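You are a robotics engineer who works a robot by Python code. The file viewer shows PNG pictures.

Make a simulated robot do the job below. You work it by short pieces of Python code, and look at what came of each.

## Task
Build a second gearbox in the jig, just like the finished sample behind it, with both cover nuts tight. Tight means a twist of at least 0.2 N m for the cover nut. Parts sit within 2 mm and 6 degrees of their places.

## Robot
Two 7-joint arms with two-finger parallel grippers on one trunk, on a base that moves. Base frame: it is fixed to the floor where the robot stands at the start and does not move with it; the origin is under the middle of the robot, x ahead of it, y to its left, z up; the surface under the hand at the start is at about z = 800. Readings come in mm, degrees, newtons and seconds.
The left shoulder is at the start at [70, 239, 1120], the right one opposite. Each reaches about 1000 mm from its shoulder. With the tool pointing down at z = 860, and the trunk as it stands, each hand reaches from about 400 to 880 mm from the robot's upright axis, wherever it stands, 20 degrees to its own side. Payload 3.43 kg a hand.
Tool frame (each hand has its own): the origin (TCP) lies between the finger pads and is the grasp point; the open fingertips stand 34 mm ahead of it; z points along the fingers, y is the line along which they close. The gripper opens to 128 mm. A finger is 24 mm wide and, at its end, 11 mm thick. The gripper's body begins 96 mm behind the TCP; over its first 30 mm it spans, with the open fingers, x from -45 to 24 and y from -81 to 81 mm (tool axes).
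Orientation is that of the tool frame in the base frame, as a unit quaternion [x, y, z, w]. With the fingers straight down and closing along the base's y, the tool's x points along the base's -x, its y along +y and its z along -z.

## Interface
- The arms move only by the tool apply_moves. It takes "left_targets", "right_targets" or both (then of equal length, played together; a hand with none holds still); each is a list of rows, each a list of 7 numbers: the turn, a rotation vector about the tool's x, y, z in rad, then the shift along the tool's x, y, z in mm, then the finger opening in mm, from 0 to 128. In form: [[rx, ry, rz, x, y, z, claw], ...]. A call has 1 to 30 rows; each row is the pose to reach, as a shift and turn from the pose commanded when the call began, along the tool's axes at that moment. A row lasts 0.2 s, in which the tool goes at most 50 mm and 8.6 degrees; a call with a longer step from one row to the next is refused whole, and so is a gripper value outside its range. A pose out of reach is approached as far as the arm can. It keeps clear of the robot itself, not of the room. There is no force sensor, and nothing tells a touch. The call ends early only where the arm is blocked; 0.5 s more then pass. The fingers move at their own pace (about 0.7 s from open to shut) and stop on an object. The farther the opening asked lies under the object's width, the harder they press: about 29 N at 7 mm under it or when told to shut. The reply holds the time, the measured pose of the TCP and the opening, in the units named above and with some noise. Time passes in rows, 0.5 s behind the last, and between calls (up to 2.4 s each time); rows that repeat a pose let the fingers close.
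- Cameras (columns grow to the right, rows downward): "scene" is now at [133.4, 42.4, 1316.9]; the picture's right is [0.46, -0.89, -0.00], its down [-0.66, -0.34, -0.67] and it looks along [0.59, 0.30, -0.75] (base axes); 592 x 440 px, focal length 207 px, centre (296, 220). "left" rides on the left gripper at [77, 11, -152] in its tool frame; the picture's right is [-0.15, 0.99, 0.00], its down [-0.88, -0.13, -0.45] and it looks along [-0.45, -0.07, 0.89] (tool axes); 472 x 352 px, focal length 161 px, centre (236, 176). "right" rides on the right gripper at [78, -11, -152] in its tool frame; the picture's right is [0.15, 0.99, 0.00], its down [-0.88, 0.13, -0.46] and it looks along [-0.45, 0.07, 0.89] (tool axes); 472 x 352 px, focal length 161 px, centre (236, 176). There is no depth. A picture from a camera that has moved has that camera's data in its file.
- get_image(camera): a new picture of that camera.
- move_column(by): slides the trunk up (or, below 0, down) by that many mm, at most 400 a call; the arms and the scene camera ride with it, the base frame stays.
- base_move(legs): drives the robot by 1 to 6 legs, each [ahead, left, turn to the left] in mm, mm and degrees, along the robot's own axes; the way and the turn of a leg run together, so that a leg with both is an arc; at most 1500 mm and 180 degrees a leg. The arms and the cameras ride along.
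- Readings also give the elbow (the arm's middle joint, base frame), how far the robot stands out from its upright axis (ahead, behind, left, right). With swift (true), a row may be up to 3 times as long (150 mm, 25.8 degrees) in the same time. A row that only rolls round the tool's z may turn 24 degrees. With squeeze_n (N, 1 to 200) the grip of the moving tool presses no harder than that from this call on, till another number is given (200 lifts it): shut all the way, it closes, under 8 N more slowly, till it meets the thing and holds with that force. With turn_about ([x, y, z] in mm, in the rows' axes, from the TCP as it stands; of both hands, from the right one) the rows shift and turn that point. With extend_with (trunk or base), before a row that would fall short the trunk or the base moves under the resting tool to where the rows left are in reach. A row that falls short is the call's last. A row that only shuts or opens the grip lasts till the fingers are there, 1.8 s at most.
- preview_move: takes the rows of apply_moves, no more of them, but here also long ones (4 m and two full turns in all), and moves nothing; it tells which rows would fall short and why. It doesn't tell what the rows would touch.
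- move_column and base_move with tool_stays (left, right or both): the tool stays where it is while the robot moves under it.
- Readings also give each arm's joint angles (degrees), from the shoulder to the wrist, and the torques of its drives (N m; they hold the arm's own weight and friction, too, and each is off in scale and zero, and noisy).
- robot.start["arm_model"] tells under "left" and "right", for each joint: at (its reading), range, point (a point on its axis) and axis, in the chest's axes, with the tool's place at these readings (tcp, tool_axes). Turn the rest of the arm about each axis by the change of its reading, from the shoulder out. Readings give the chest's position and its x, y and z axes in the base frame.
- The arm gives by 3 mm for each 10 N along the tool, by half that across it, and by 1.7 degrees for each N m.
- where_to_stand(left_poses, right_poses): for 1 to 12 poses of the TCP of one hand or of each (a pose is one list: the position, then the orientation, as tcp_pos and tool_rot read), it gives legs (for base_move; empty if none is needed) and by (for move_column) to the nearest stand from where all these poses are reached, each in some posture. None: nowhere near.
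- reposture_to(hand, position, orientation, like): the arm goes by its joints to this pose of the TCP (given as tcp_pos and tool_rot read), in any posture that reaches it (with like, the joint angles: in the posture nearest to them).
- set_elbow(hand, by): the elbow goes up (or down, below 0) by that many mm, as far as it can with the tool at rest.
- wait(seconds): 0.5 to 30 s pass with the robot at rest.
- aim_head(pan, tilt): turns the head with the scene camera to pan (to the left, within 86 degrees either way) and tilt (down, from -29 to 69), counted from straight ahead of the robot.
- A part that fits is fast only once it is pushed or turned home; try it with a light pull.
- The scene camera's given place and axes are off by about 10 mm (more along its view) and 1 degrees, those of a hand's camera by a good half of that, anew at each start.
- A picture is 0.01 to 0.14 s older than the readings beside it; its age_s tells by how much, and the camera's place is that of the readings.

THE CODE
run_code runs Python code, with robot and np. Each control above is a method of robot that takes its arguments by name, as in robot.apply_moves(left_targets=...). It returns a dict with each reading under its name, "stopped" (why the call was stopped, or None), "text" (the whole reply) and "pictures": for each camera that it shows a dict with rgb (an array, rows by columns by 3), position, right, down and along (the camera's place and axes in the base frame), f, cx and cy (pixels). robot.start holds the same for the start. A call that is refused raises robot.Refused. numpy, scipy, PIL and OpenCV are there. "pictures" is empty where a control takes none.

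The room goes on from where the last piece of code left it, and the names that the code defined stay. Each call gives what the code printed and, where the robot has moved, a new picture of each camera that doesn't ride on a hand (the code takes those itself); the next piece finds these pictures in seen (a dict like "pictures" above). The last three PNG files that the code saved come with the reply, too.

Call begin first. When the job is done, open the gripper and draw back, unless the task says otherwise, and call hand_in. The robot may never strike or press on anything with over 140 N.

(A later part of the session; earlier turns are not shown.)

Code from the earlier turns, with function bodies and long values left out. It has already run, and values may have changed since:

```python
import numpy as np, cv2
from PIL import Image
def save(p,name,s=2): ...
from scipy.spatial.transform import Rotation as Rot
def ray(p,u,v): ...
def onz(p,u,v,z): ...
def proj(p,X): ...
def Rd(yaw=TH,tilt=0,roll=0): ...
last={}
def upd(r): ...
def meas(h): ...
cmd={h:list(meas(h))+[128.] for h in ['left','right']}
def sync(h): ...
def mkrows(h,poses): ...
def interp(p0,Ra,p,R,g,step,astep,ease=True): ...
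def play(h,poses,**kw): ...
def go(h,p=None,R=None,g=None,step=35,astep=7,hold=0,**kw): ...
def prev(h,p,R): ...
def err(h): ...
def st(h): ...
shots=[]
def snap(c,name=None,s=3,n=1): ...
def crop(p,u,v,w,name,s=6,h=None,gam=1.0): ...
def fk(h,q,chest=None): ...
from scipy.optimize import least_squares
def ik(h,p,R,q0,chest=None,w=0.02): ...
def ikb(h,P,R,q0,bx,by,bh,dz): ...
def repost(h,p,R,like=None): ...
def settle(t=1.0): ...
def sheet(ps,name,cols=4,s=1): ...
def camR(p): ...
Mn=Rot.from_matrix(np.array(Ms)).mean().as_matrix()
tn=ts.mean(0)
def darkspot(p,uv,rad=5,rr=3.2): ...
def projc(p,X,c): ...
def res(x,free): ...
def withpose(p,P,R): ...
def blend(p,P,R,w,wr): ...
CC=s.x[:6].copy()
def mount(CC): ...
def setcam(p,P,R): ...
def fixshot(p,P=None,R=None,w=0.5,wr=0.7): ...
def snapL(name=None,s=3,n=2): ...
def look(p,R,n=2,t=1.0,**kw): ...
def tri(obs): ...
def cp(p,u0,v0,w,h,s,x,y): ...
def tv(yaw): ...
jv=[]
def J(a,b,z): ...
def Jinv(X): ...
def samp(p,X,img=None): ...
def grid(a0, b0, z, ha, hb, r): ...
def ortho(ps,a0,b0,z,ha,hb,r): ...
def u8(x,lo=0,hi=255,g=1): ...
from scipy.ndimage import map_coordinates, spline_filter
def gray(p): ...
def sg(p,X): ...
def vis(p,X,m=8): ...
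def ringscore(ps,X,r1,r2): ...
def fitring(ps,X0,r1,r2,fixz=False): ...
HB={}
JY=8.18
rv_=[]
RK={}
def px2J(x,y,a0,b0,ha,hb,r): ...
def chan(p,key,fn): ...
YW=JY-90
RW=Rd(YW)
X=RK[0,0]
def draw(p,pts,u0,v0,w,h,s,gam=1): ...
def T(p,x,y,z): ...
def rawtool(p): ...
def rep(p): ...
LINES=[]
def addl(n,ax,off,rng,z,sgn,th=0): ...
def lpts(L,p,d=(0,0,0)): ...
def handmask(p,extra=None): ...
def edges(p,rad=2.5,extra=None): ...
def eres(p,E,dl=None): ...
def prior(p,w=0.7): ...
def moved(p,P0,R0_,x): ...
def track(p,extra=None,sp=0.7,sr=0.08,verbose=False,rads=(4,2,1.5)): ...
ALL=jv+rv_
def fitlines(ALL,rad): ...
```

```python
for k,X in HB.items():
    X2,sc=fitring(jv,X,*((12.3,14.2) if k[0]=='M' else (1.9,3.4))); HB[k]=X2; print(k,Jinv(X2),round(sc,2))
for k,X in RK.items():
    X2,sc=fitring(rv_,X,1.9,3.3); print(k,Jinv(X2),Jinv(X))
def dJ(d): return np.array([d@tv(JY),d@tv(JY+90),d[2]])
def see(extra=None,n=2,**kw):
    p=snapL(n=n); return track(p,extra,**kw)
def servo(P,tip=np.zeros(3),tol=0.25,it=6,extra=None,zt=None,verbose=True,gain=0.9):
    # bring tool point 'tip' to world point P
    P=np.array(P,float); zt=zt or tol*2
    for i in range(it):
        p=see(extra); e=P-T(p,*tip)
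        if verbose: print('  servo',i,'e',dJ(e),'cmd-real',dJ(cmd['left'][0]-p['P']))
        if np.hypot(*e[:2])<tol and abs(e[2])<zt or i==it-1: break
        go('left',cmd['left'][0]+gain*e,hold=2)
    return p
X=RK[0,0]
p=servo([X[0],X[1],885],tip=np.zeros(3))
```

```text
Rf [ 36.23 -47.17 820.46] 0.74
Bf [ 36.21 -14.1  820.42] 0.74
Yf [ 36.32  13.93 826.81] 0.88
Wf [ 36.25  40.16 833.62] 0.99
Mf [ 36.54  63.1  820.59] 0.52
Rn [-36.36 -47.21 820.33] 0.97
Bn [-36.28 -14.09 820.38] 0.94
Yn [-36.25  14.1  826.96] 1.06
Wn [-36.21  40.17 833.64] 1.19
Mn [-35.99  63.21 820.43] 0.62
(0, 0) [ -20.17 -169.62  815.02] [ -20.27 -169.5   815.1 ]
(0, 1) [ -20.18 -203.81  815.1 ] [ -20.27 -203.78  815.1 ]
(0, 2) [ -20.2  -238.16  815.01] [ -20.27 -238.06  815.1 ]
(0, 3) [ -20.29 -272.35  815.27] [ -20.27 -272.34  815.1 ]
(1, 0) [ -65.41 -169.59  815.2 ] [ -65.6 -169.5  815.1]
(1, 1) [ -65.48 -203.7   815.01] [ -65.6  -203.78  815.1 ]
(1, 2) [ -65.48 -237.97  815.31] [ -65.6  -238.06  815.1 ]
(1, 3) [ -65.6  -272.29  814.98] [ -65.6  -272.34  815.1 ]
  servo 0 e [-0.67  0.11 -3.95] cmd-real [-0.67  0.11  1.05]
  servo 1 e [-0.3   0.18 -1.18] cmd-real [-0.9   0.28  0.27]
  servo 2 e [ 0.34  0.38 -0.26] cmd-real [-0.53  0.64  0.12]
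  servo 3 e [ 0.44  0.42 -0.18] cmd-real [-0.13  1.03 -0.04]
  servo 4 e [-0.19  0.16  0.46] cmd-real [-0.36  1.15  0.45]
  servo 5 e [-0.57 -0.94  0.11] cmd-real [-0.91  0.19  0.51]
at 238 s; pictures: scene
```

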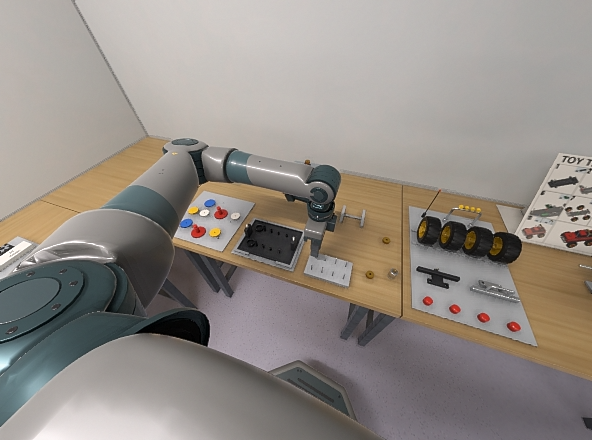

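```python
B0=cmd['left'][0].copy()
def show(tag):
    p=see(n=1); print(tag,'t %.1f'%last['time_s'],'cmd',dJ(cmd['left'][0]-B0),'real',dJ(p['P']-B0),'tcp',dJ(p['raw']['tcp']-B0),'rot',np.degrees(Rot.from_matrix(p['Rt']@RW.T).as_rotvec()),last['chest position']); return p
for i in range(4): settle(0.5); show('rest')
for d in [0,0,0.3,0.6,0.9,1.2,0.9,0.6,0.3,0,-0.3,-0.6]:
    go('left',B0+d*tv(JY+90),hold=4); show('b')
for d in [0,0.3,0.6,0.9,1.2,0.9,0.6,0.3,0,-0.3,-0.6]:
    go('left',B0+d*tv(JY),hold=4); show('a')
```

```text
rest t 238.6 cmd [0. 0. 0.] real [ 0.53 -0.35 -0.24] tcp [ 0.6  -1.03  1.3 ] rot [ 0.01 -0.02 -0.02] [4.4, -0.9, 1217.7]
rest t 239.1 cmd [0. 0. 0.] real [ 0.59 -0.39 -0.24] tcp [ 0.6  -1.03  1.3 ] rot [ 0.01 -0.02 -0.02] [4.4, -0.9, 1217.7]
rest t 239.6 cmd [0. 0. 0.] real [ 0.57 -0.4  -0.24] tcp [ 0.59 -1.13  1.3 ] rot [ 0.01 -0.02 -0.02] [4.4, -0.9, 1217.7]
rest t 240.2 cmd [0. 0. 0.] real [ 0.56 -0.37 -0.25] tcp [ 0.6  -1.03  1.3 ] rot [ 0.01 -0.02 -0.02] [4.4, -0.9, 1217.7]
b t 241.2 cmd [0. 0. 0.] real [ 0.58 -0.37 -0.25] tcp [ 0.6  -1.03  1.3 ] rot [ 0.01 -0.03 -0.01] [4.4, -0.9, 1217.7]
b t 242.3 cmd [0. 0. 0.] real [ 0.58 -0.36 -0.23] tcp [ 0.6  -1.03  1.3 ] rot [ 0.01 -0.03 -0.01] [4.4, -0.9, 1217.7]
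b t 243.4 cmd [0.  0.3 0. ] real [ 0.57 -0.36 -0.25] tcp [ 0.6  -1.03  1.3 ] rot [ 0.01 -0.02 -0.01] [4.4, -0.9, 1217.7]
b t 244.5 cmd [-0.   0.6  0. ] real [ 0.69  0.71 -0.06] tcp [ 0.82  0.46 -0.4 ] rot [ 0.03 -0.04 -0.03] [4.4, -0.9, 1217.7]
b t 245.6 cmd [0.  0.9 0. ] real [ 0.71  0.75 -0.08] tcp [ 0.82  0.46 -0.4 ] rot [ 0.02 -0.04 -0.02] [4.4, -0.9, 1217.7]
b t 246.7 cmd [0.  1.2 0. ] real [ 0.71  0.73 -0.08] tcp [ 0.82  0.46 -0.4 ] rot [ 0.02 -0.04 -0.02] [4.4, -0.9, 1217.7]
b t 247.8 cmd [0.  0.9 0. ] real [ 0.24  0.59 -0.78] tcp [-0.    1.79 -0.4 ] rot [ 0.03 -0.05 -0.02] [4.4, -0.9, 1217.7]
b t 248.9 cmd [-0.   0.6  0. ] real [ 0.26  0.57 -0.8 ] tcp [-0.    1.79 -0.4 ] rot [ 0.03 -0.04 -0.03] [4.4, -0.9, 1217.7]
b t 250.0 cmd [0.  0.3 0. ] real [ 0.64 -0.27 -0.42] tcp [ 1.17  0.1  -1.6 ] rot [ 0.03 -0.05 -0.03] [4.4, -0.9, 1217.7]
b t 251.1 cmd [0. 0. 0.] real [ 0.66 -0.21 -0.41] tcp [ 1.18  0.2  -1.6 ] rot [ 0.04 -0.05 -0.02] [4.4, -0.9, 1217.7]
b t 252.2 cmd [-0.  -0.3  0. ] real [ 0.23 -0.37 -0.12] tcp [ 0.76  0.06 -1.3 ] rot [ 0.04 -0.04 -0.02] [4.4, -0.9, 1217.7]
b t 253.3 cmd [ 0.  -0.6  0. ] real [ 0.22 -0.38 -0.15] tcp [ 0.76  0.06 -1.4 ] rot [ 0.04 -0.04 -0.02] [4.4, -0.9, 1217.7]
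a t 254.4 cmd [0. 0. 0.] real [ 0.22 -0.36 -0.14] tcp [ 0.76  0.06 -1.4 ] rot [ 0.04 -0.05 -0.02] [4.4, -0.9, 1217.7]
a t 255.5 cmd [0.3 0.  0. ] real [ 1.08 -0.14 -0.33] tcp [ 1.69  0.23 -1.5 ] rot [ 0.04 -0.05 -0.02] [4.4, -0.9, 1217.7]
a t 256.6 cmd [ 0.6 -0.   0. ] real [ 1.1  -0.14 -0.29] tcp [ 1.69  0.23 -1.5 ] rot [ 0.04 -0.05 -0.03] [4.4, -0.9, 1217.7]
a t 257.7 cmd [ 0.9 -0.   0. ] real [ 1.08 -0.16 -0.31] tcp [ 1.59  0.24 -1.5 ] rot [ 0.04 -0.05 -0.03] [4.4, -0.9, 1217.7]
a t 258.8 cmd [1.2 0.  0. ] real [1.72 0.01 0.03] tcp [2.14 0.57 0.1 ] rot [ 0.04 -0.02 -0.02] [4.4, -0.9, 1217.7]
a t 259.9 cmd [ 0.9 -0.   0. ] real [ 1.66  0.   -0.01] tcp [ 2.05  0.58 -0.  ] rot [ 0.04 -0.02 -0.02] [4.4, -0.9, 1217.7]
a t 261.0 cmd [ 0.6 -0.   0. ] real [ 0.94 -0.18 -0.29] tcp [ 0.83 -0.15 -0.9 ] rot [ 0.04 -0.03 -0.02] [4.4, -0.9, 1217.7]
a t 262.1 cmd [0.3 0.  0. ] real [ 1.01 -0.19 -0.19] tcp [ 0.93 -0.16 -0.8 ] rot [ 0.04 -0.03 -0.03] [4.4, -0.9, 1217.7]
a t 263.2 cmd [0. 0. 0.] real [ 0.6  -0.34  0.12] tcp [ 0.49 -0.4  -0.5 ] rot [ 0.03 -0.03 -0.02] [4.4, -0.9, 1217.7]
a t 264.3 cmd [-0.3 -0.   0. ] real [ 0.61 -0.35  0.09] tcp [ 0.49 -0.4  -0.5 ] rot [ 0.04 -0.03 -0.02] [4.4, -0.9, 1217.7]
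a t 265.4 cmd [-0.6  0.   0. ] real [-0.34  0.44 -0.71] tcp [-1.56  0.8  -0.2 ] rot [ 0.06 -0.09 -0.03] [4.4, -0.9, 1217.7]
at 265 s; pictures: scene
```

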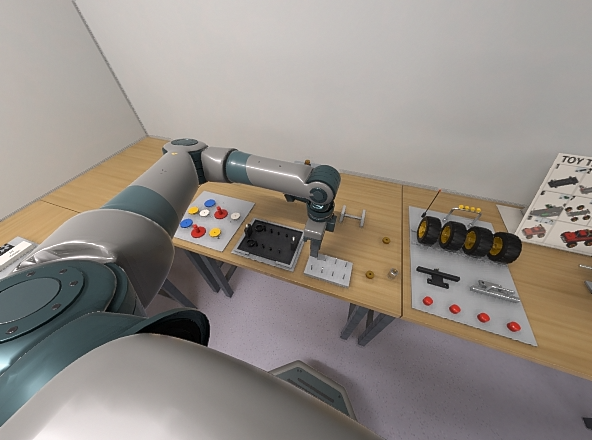

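```python
PX=6.5
def servo(P,tip=np.zeros(3),tol=0.35,it=6,extra=None,zt=0.6,verbose=True):
    P=np.array(P,float); offs=[]
    for i in range(it):
        p=see(extra); e=P-T(p,*tip); offs.append(cmd['left'][0]-T(p,*tip))
        if verbose: print('  servo',i,'e',dJ(e),'cmd-real',dJ(cmd['left'][0]-p['P']))
        if np.hypot(*e[:2])<tol and abs(e[2])<zt or i==it-1: break
        w=0.6**np.arange(len(offs))[::-1]; new=P+(w@np.array(offs))/w.sum()
        if np.linalg.norm(new-cmd['left'][0])<0.75: new=cmd['left'][0]+e/np.linalg.norm(e)*0.75
        go('left',new,hold=4)
    return p
def tcpfor(P,tip,R=None): return np.array(P,float)-(cmd['left'][1] if R is None else R)@np.array(tip,float)
def view(p,pts=(),name='a.png',u=236,v=160,w=120,h=110,s=9,gam=0.8):
    im=u8(p['rgb'].astype(float),g=gam)[int(v-h//2):int(v+h//2),int(u-w//2):int(u+w//2)]
    im=cv2.resize(im,None,fx=s,fy=s,interpolation=cv2.INTER_CUBIC)
    for X,c in pts:
        a,b=proj(p,X); cv2.circle(im,(int((a-int(u-w//2))*s),int((b-int(v-h//2))*s)),2,c,-1)
    if name: Image.fromarray(im).save(name)
    return im
X=RK[0,0]; tip=[PX,0,34]
go('left',tcpfor([X[0],X[1],850],tip),g=18,hold=3)
go('left',tcpfor([X[0],X[1],831],tip),step=8,hold=4)
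p=servo([X[0],X[1],831],tip)
i1=view(p,[(X,(0,255,0)),(X+[0,0,29],(0,255,0)),(T(p,*tip),(255,0,0))],None,w=90,h=100)
go('left',g=0,hold=5); st('left')
p2=see(verbose=True)
i2=view(p2,[(X,(0,255,0)),(T(p2,*tip),(255,0,0))],None,w=90,h=100)
sheet([i1,i2],'a.png',2)
print('pin in tool',p2['Rt'].T@(X-p2['P']))
```

```text
servo 0 e [0.05 0.1  1.24] cmd-real [0.04 0.12 1.24]
  servo 1 e [-0.07 -1.03 -0.01] cmd-real [-0.02 -0.9   1.23]
  servo 2 e [ 0.01  0.16 -1.33] cmd-real [-0.01 -0.46 -0.1 ]
  servo 3 e [-0.12  0.29  0.05] cmd-real [-0.13 -0.23  0.55]
left p [484.5 152.  865.3] err [ 0.44  0.53 -0.19] [0.24 0.1  0.01] g 2.8 q [72.9, 38.8, -88.3, 122.0, 73.8, -89.4, 1.3] t 272.7
100 P-cmd [-0.11  0.05 -0.35] rot [ 0.14  0.02 -0.04] dprior [-0.44 -0.49 -0.28] sd [0.12 0.11 0.17] n 180 med 0.12
pin in tool [ 6.88  0.1  50.06]
at 273 s; pictures: scene, a.png
```

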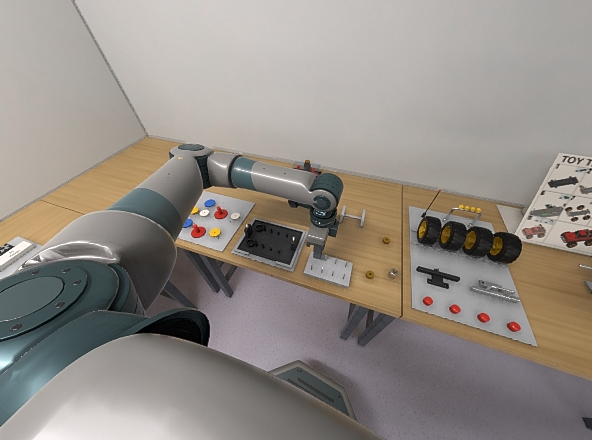

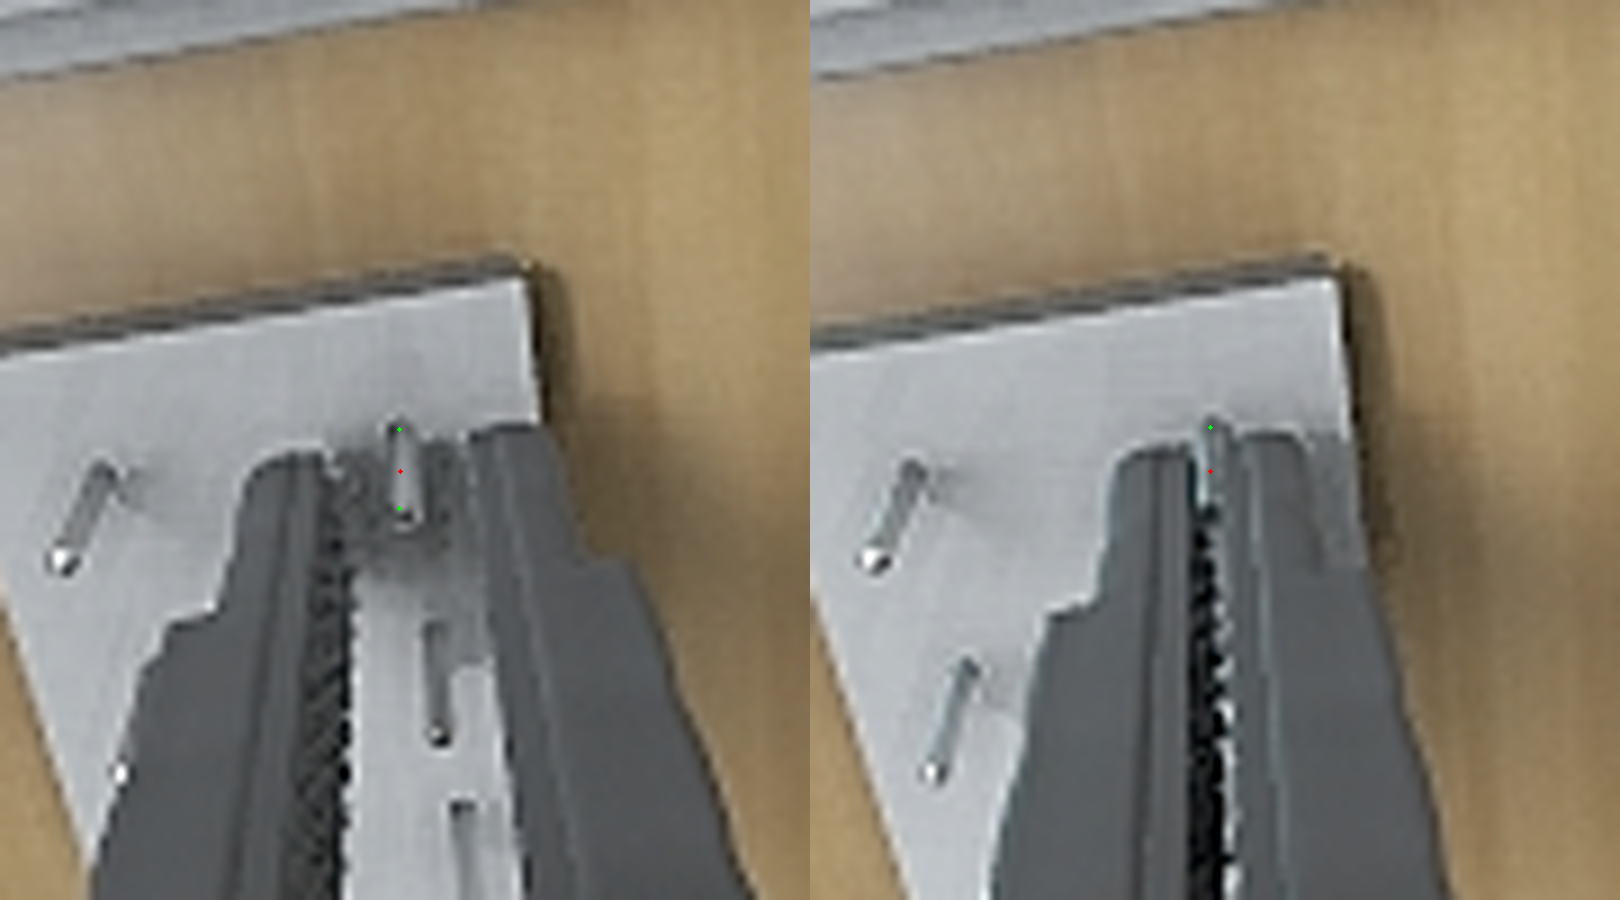

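```python
pg=p2; pinT=pg['Rt'].T@(X-pg['P'])  # rack mouth in tool frame
go('left',cmd['left'][0]+[0,0,8],step=2); go('left',cmd['left'][0]+[0,0,14],step=4,hold=4); st('left')
p=see(verbose=True,n=4)
pts=[(T(p,pinT[0],0,pinT[2]+d),(255,0,0)) for d in [0,5,10,15]]+[(X,(0,255,0))]
i1=view(p,pts,None,w=50,h=60,s=16,v=150); i0=view(p,[],None,w=50,h=60,s=16,v=150)
sheet([i0,i1],'a.png',2)
```

```text
left p [485.2 151.  888.1] err [ 1.14 -0.47  0.61] [0.24 0.1  0.01] g 2.8 q [74.9, 38.8, -87.7, 122.7, 76.2, -90.3, 1.8] t 275.6
101 P-cmd [ 0.56 -0.65  0.21] rot [ 0.13  0.03 -0.  ] dprior [-0.24 -0.12  0.03] sd [0.15 0.13 0.19] n 191 med 0.10
at 276 s; pictures: scene, a.png
```

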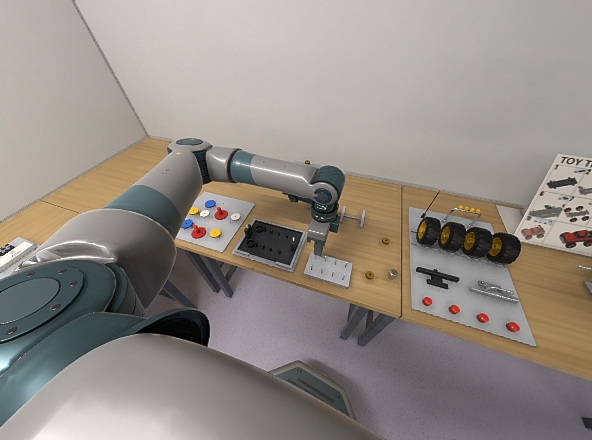

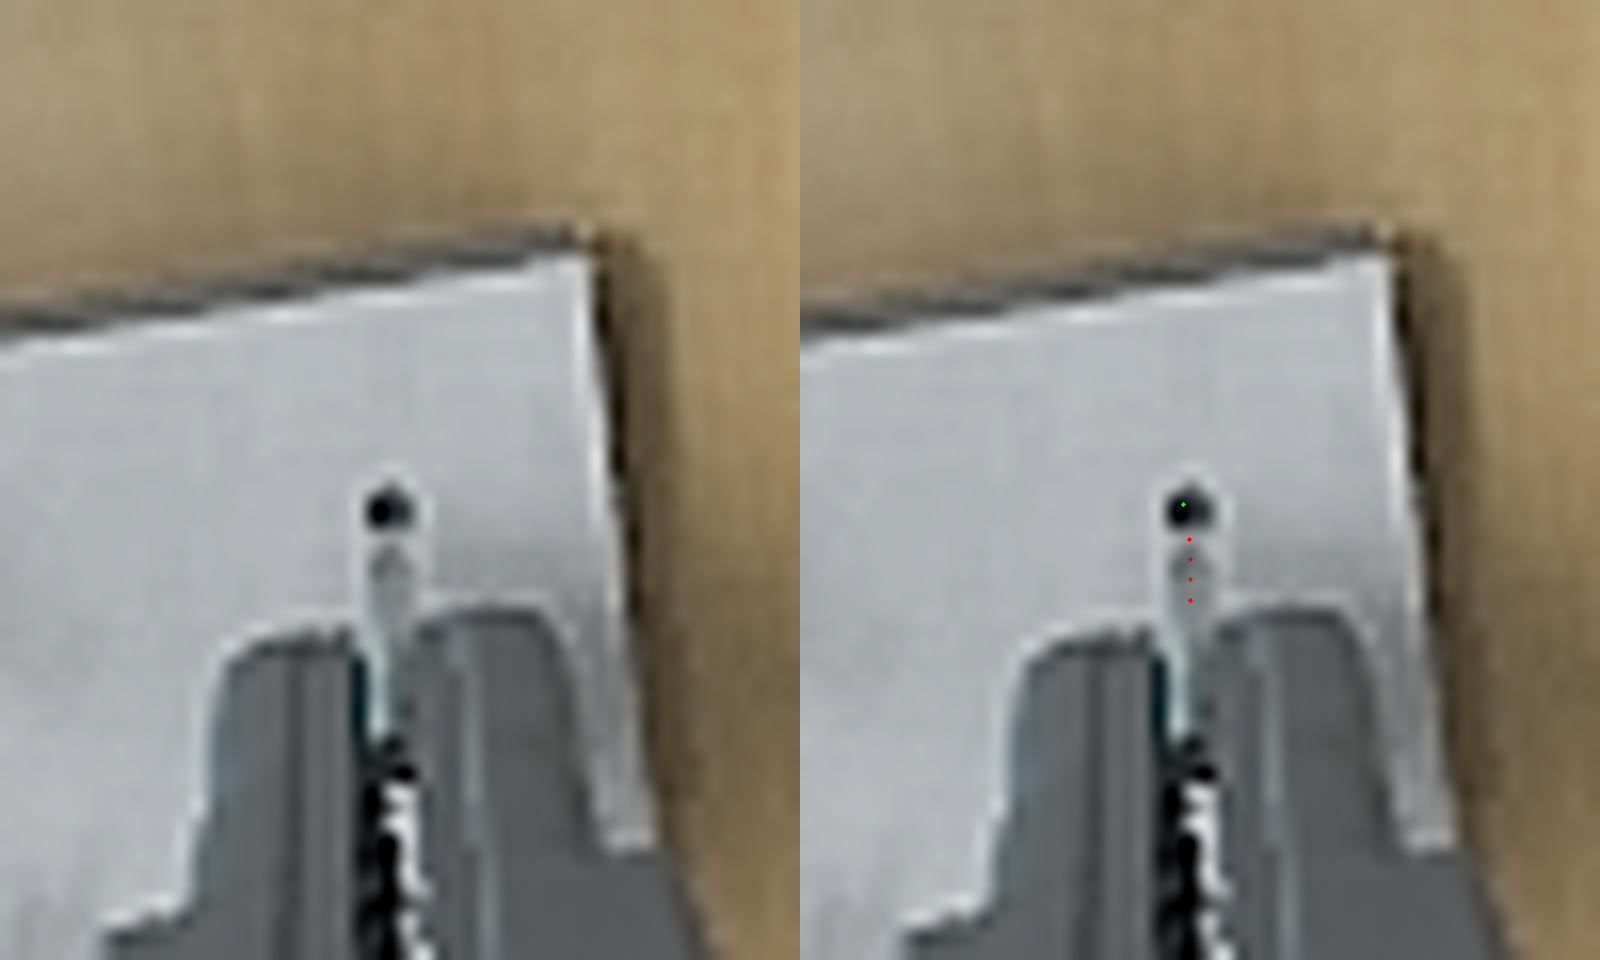

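```python
Xh,sc=fitring([p],X,1.9,3.3,fixz=True); bias=Xh-X; print('rack bias',dJ(bias),sc)
pinT=pg['Rt'].T@(X+bias-pg['P']); print(pinT)
tip=np.array([pinT[0],0,pinT[2]+10.5])
for q in jv[9:12]:
    print([dJ(fitring([q],HB[k],1.9,3.4,fixz=True)[0]-HB[k])[:2].round(1).tolist() for k in HB if k[0]!='M' and vis(q,HB[k])])
go('left',[cmd['left'][0][0],cmd['left'][0][1],945],step=20)
H=HB['Rf']
go('left',tcpfor([H[0],H[1],885],tip)); go('left',tcpfor(H+[0,0,14],tip),step=15,hold=4)
p=servo(H+[0,0,14],tip,it=3)
print([(k,dJ(fitring([p],HB[k],1.9,3.4,fixz=True)[0]-HB[k])[:2].round(1).tolist()) for k in HB if k[0]!='M' and vis(p,HB[k])])
pts=[(T(p,*tip),(255,0,0))]+[(x,(0,255,0)) for x in HB.values()]
view(p,pts,'a.png',w=200,h=180,s=6,v=110,gam=0.6)
i1=view(p,pts,None,w=50,h=60,s=16,v=150,gam=0.6); i0=view(p,[],None,w=50,h=60,s=16,v=150,gam=0.6)
sheet([i0,i1],'b.png',2)
```

```text
rack bias [ 0.68 -0.76  0.  ] 0.9437145070357822
[ 6.12  0.78 50.05]
[[-0.2, -0.5], [0.3, 0.2], [0.2, 0.0], [0.2, -0.2], [-0.3, -1.7], [0.4, 0.1], [0.1, -0.3], [0.3, -0.2]]
[[-0.1, -0.2], [0.9, 0.2], [0.6, 0.1], [0.3, -0.1], [0.3, 0.0], [0.5, 0.0]]
[[0.3, -0.2], [0.0, -0.5], [-0.1, -0.3], [0.8, 0.0], [0.4, -0.7], [0.1, -0.3], [0.4, -0.3], [0.5, -0.1]]
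  servo 0 e [-0.08 -1.29  1.18] cmd-real [-0.12 -1.33  1.18]
  servo 1 e [-0.45  0.37 -0.04] cmd-real [-0.58 -0.97  1.14]
  servo 2 e [0.17 0.07 0.23] cmd-real [-0.52 -0.79  1.36]
[('Rf', [0.1, 0.1]), ('Bf', [0.3, -0.1]), ('Yf', [0.2, 0.2]), ('Wf', [0.4, 0.1]), ('Rn', [0.2, -0.3]), ('Bn', [0.5, -0.2]), ('Yn', [0.4, -0.1]), ('Wn', [0.7, -0.2])]
at 283 s; pictures: scene, a.png, b.png
```

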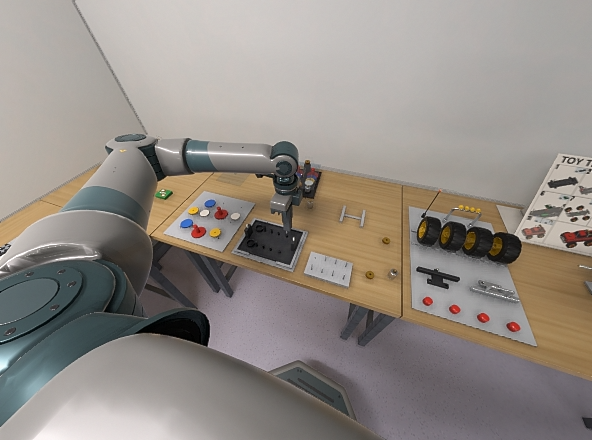

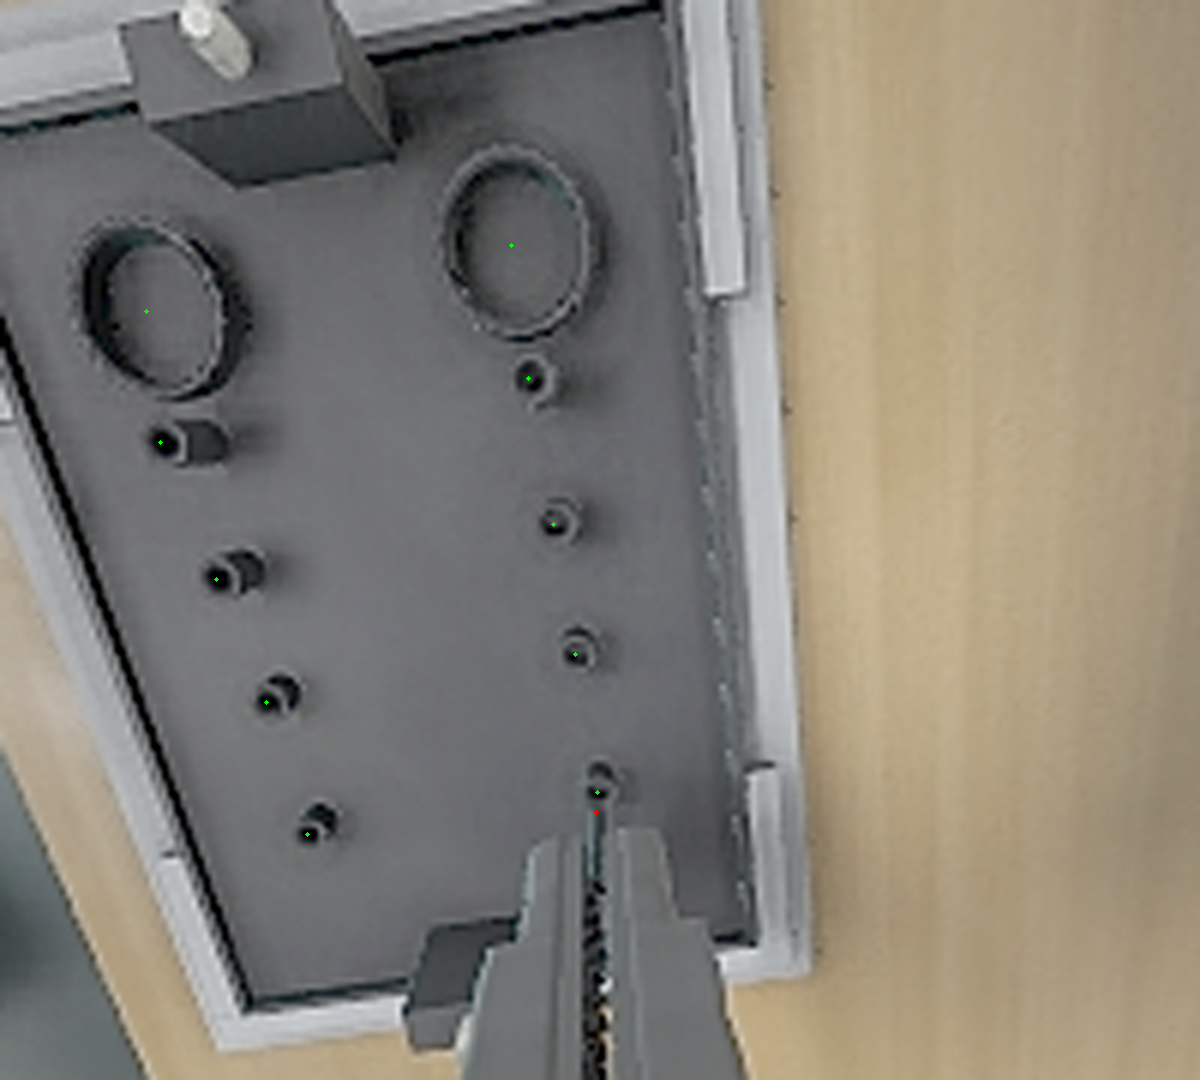

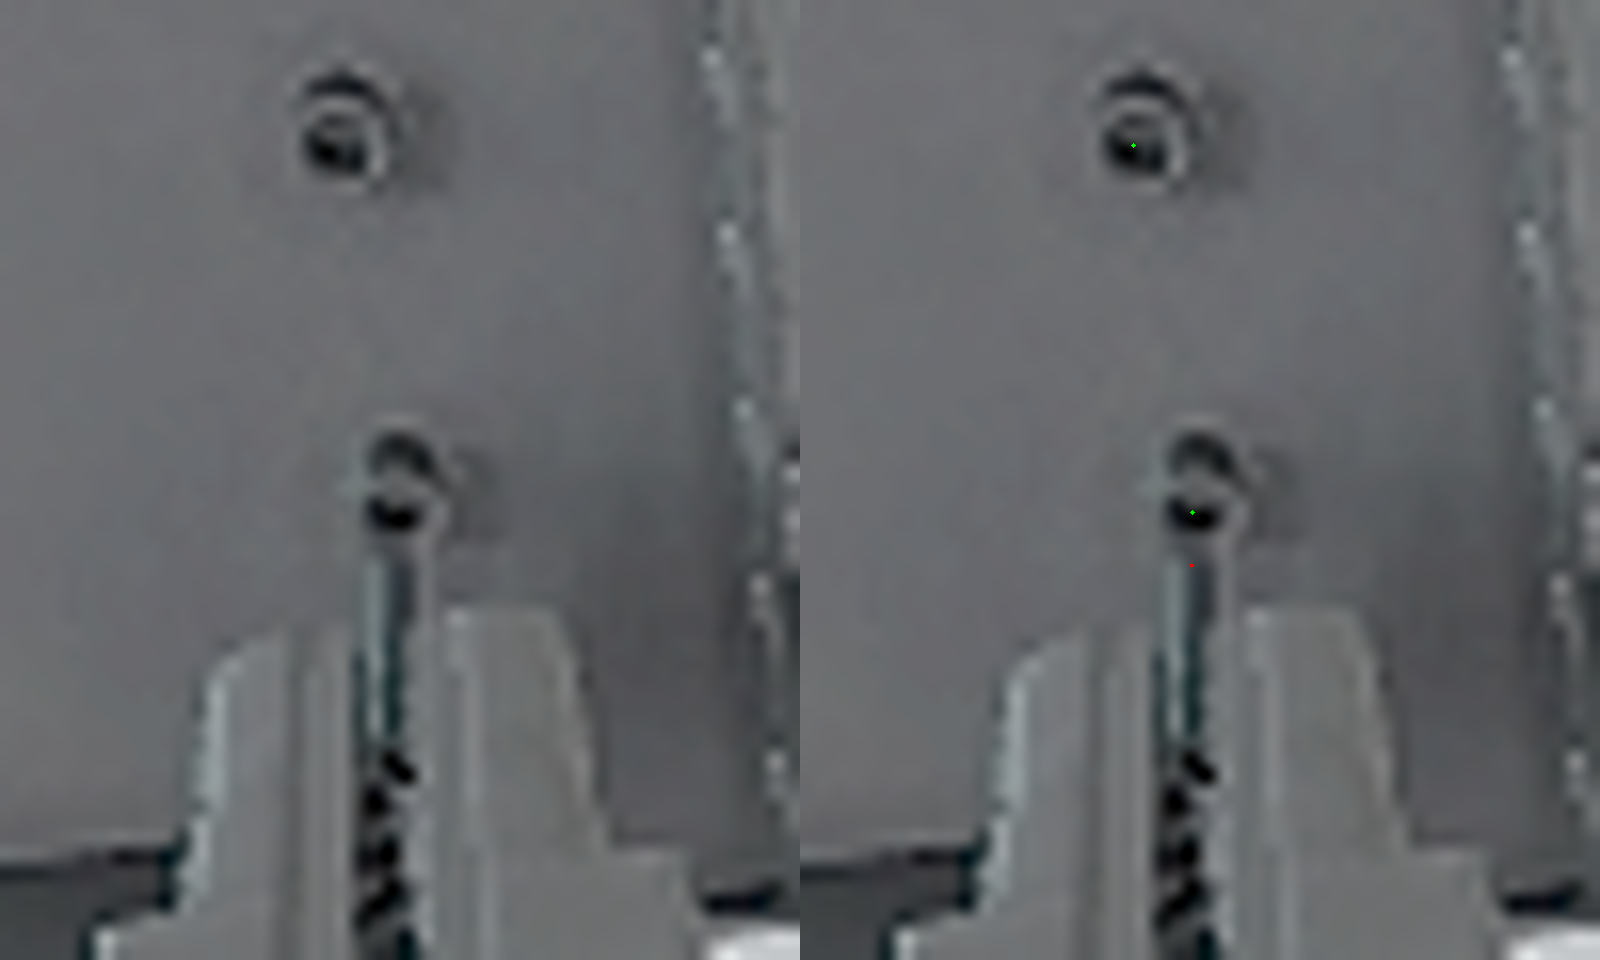

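```python
def jac(h='left'):
    q=np.array(last[h+'_joint angles'],float); p0,Ra,_=fk(h,q); Jm=np.zeros((6,7))
    for i in range(7):
        q2=q.copy(); q2[i]+=0.01; p1,Rb,_=fk(h,q2)
        Jm[:3,i]=(p1-p0)/1000/np.radians(0.01); Jm[3:,i]=Rot.from_matrix(Rb@Ra.T).as_rotvec()/np.radians(0.01)
    return Jm
def tau(): return np.array(last['left_joint torques'],float)
def force(t0):
    W=1/np.array([1,1,0.6,0.6,0.15,0.15,0.1])
    return -np.linalg.lstsq(jac()[:3].T*W[:,None],(tau()-t0)*W,rcond=None)[0]
def descend(H,tip,levels,off,lim=2.2,extra=None,t0=None,hold=3):
    # off = cmd minus real tool point in free air
    for dz in levels:
        go('left',H+[0,0,dz]+off,step=3,hold=hold)
        p=see(extra,n=1); e=T(p,*tip)-H; lag=e[2]-dz
        print('  dz %.1f'%dz,'real',dJ(e),'lag %.2f'%lag,'rot',np.degrees(Rot.from_matrix(p['Rt']@cmd['left'][1].T).as_rotvec()),'g',last['left_gripper_width'],'F',None if t0 is None else dJ(force(t0)).round(1))
        if lag>lim: return p,False
    return p,True
Ht=H+0.2*tv(JY)
go('left',cmd['left'][0]+[0,0,-10.5],step=4,hold=4)
p=servo(Ht+[0,0,3.5],tip,it=4)
off=cmd['left'][0]-T(p,*tip); t0=tau()
p,ok=descend(Ht,tip,[1.5,0,-1.5,-3,-4.5,-6],off,t0=t0)
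pts=[(T(p,*tip),(255,0,0))]+[(x,(0,255,0)) for x in HB.values()]
i1=view(p,pts,None,w=50,h=60,s=16,v=150,gam=0.6); i0=view(p,[],None,w=50,h=60,s=16,v=150,gam=0.6)
sheet([i0,i1],'b.png',2)
```

```text
servo 0 e [ 0.98  0.45 -0.55] cmd-real [ 0.07 -0.39  0.57]
  servo 1 e [-0.81  0.5   0.27] cmd-real [-0.76  0.09  0.84]
  servo 2 e [ 0.24 -0.9   0.02] cmd-real [-0.32 -0.95  0.79]
  servo 3 e [-0.05  0.89 -0.22] cmd-real [-0.43  0.14  0.57]
  dz 1.5 real [0.34 0.68 0.77] lag -0.73 rot [ 0.02  0.03 -0.02] g 2.8 F [-0.  -0.4 -0.2]
  dz 0.0 real [0.16 0.47 0.22] lag 0.22 rot [-0.02 -0.02 -0.04] g 2.8 F [ 0.5 -0.7  0.6]
  dz -1.5 real [-0.21  0.3  -1.75] lag -0.25 rot [-0.02  0.07 -0.02] g 2.8 F [ 0.3 -0.8  0.7]
  dz -3.0 real [-0.26  0.24 -3.49] lag -0.49 rot [ 0.02  0.01 -0.01] g 2.8 F [ 1.4 -1.1 -0.1]
  dz -4.5 real [-0.28  0.25 -4.56] lag -0.06 rot [ 0. -0.  0.] g 2.8 F [ 1.3 -0.4  1.6]
  dz -6.0 real [-0.39  0.07 -5.96] lag 0.04 rot [ 0.06 -0.01 -0.04] g 2.8 F [ 1.5 -0.3  0.4]
at 293 s; pictures: scene, b.png
```

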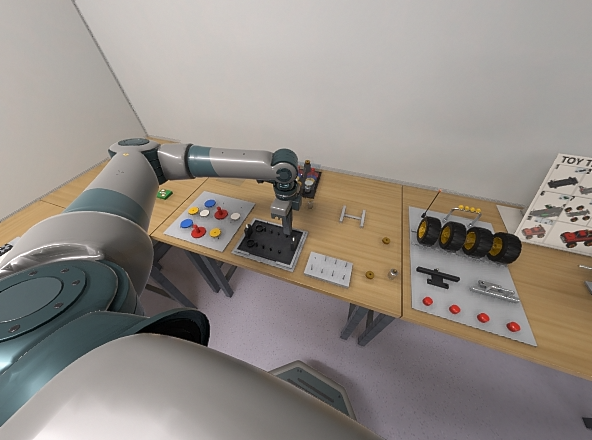

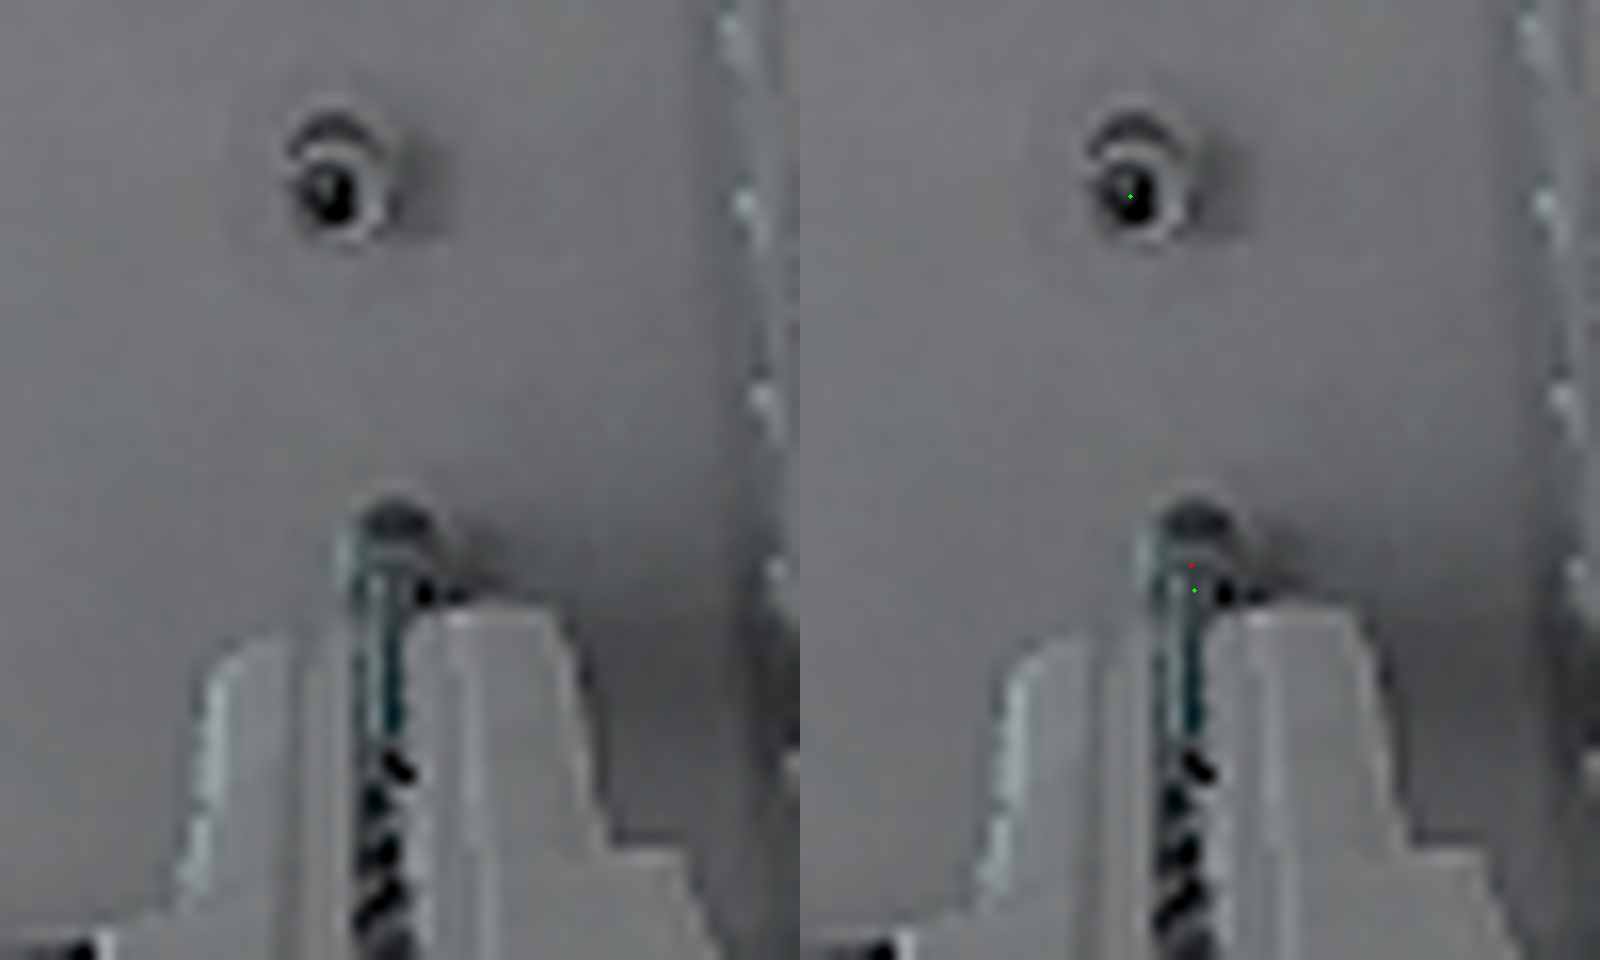

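```python
p,ok=descend(Ht,tip,[-7.5,-9,-10.5,-12,-13.5,-15,-16.5],off,t0=t0,lim=3.5)
print('pin top if no slip',T(p,*tip)[2]+39.4)
pts=[(T(p,*tip),(255,0,0))]+[(x,(0,255,0)) for x in HB.values()]
i1=view(p,pts,None,w=50,h=60,s=16,v=150,gam=0.6); i0=view(p,[],None,w=50,h=60,s=16,v=150,gam=0.6)
sheet([i0,i1],'b.png',2)
```

```text
dz -7.5 real [-0.35  0.13 -7.7 ] lag -0.20 rot [ 0.05  0.03 -0.02] g 2.8 F [ 1.9 -0.8  1.4]
  dz -9.0 real [-0.32  0.19 -8.61] lag 0.39 rot [ 0.   -0.01 -0.01] g 2.8 F [ 1.7 -0.7  1. ]
  dz -10.5 real [-0.2   0.31 -9.46] lag 1.04 rot [-0.01  0.12 -0.01] g 2.8 F [-0.  -1.   2.8]
  dz -12.0 real [ 0.06  0.29 -9.54] lag 2.46 rot [0.16 0.27 0.01] g 2.8 F [-1.3  1.3  5.9]
  dz -13.5 real [ 0.11  0.21 -9.59] lag 3.91 rot [ 0.2   0.1  -0.01] g 2.8 F [-0.1  0.9  7.9]
pin top if no slip 850.2737706921962
at 297 s; pictures: scene, b.png
```

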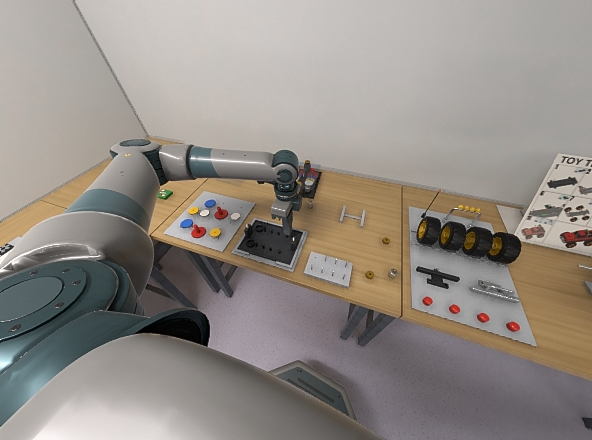

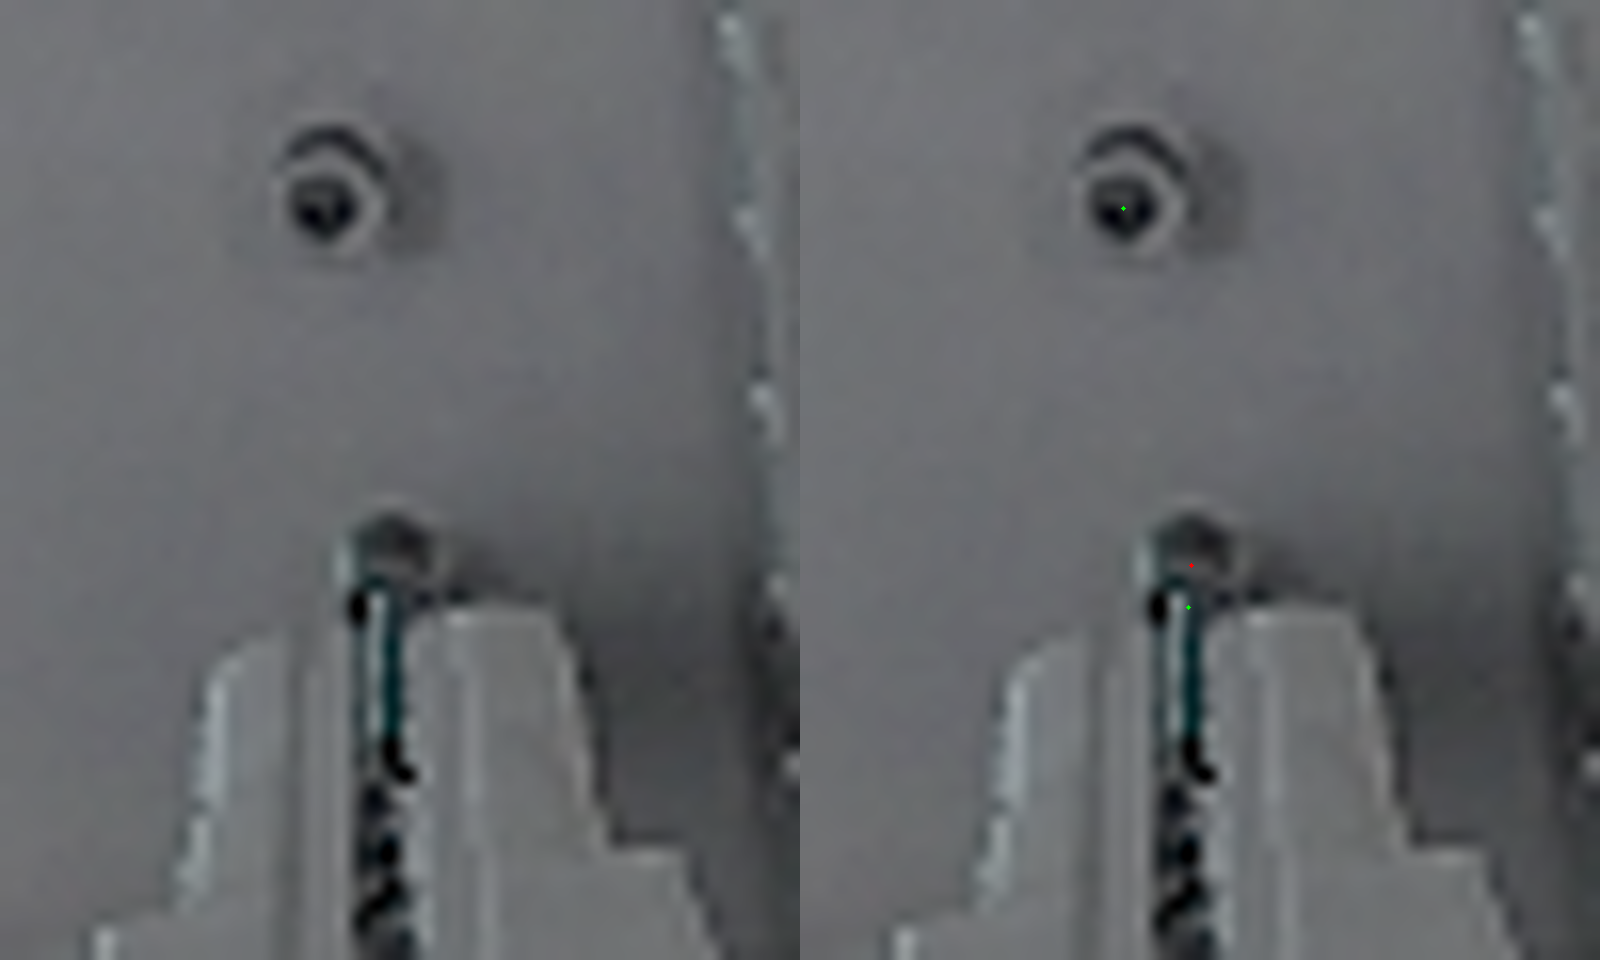

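```python
p,ok=descend(Ht,tip,[-15,-16.5,-18,-14,-11,-9.5,-8,-6.5],off,t0=t0,lim=9)
```

```text
dz -15.0 real [ 0.27  0.17 -9.65] lag 5.35 rot [0.18 0.19 0.  ] g 2.8 F [-1.8  0.6 12.6]
  dz -16.5 real [ 0.33  0.12 -9.66] lag 6.84 rot [ 0.26  0.05 -0.  ] g 2.8 F [-1.   1.3 14.2]
  dz -18.0 real [  0.33  -0.52 -11.23] lag 6.77 rot [0.19 0.02 0.01] g 2.8 F [-1.3  0.3 15.6]
  dz -14.0 real [  0.35  -0.53 -10.96] lag 3.04 rot [0.1  0.17 0.01] g 2.8 F [-1.9 -0.1  6.3]
  dz -11.0 real [  0.44  -0.48 -10.85] lag 0.15 rot [ 0.02  0.15 -0.01] g 2.8 F [-1.3 -0.7  2.6]
  dz -9.5 real [ 0.3  -0.3  -9.77] lag -0.27 rot [-0.02  0.15 -0.01] g 2.8 F [-0.5 -1.4 -1.2]
  dz -8.0 real [ 0.59 -0.31 -8.49] lag -0.49 rot [-0.13  0.17 -0.07] g 2.8 F [-0.4 -2.4 -1.3]
  dz -6.5 real [ 0.13 -0.33 -6.47] lag 0.03 rot [-0.    0.09 -0.01] g 2.8 F [ 0.8 -1.2 -1.4]
at 305 s; pictures: scene
```

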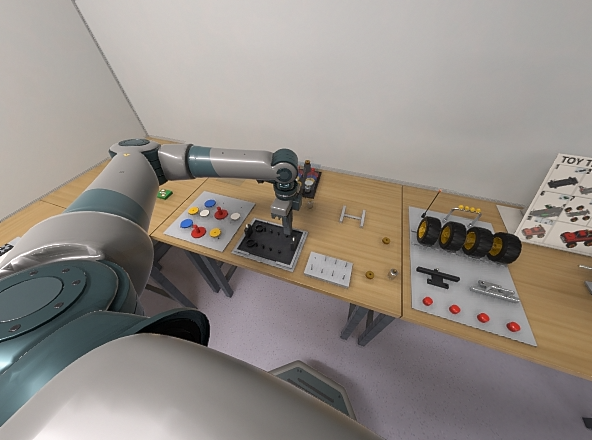

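```python
p,ok=descend(Ht,tip,[-9,-10.5,-12,-13],off,t0=t0,lim=9)
go('left',cmd['left'][0]+[0,0,1.5],hold=2)
go('left',g=14,hold=4)
go('left',cmd['left'][0]+[0,0,20],step=7); go('left',cmd['left'][0]+[0,0,30],g=80)
def lookT(P,R,n=3):
    p=look(P,R,n=n,t=0.7); return track(p)
pv=[lookT(J(36,-100,925),Rd(YW,35)),lookT(J(36,-60,915),Rd(YW,0)),lookT(J(80,-47,925),Rd(JY,35))]
ims=[]
for q in pv:
    u,v=proj(q,H+[0,0,18]); ims.append(view(q,[(H+[0,0,z-H[2]],(255,0,0)) for z in [820.4,840,845,850,855]],None,u=int(u),v=max(int(v),30),w=40,h=60,s=15,gam=0.7))
sheet(ims,'a.png',3)
```

```text
dz -9.0 real [-0.05 -0.35 -9.18] lag -0.18 rot [-0.01  0.12 -0.02] g 2.8 F [ 0.9 -0.8  0.4]
  dz -10.5 real [  0.11  -0.34 -10.64] lag -0.14 rot [-0.07  0.12 -0.03] g 2.8 F [-0.4 -1.3  0. ]
  dz -12.0 real [  0.08  -0.29 -10.98] lag 1.02 rot [ 0.02  0.02 -0.01] g 2.8 F [ 0.5 -0.8  2.2]
  dz -13.0 real [  0.17  -0.33 -10.88] lag 2.12 rot [ 0.05  0.14 -0.  ] g 2.8 F [-1.  -0.8  5.2]
at 323 s; pictures: scene, a.png
```

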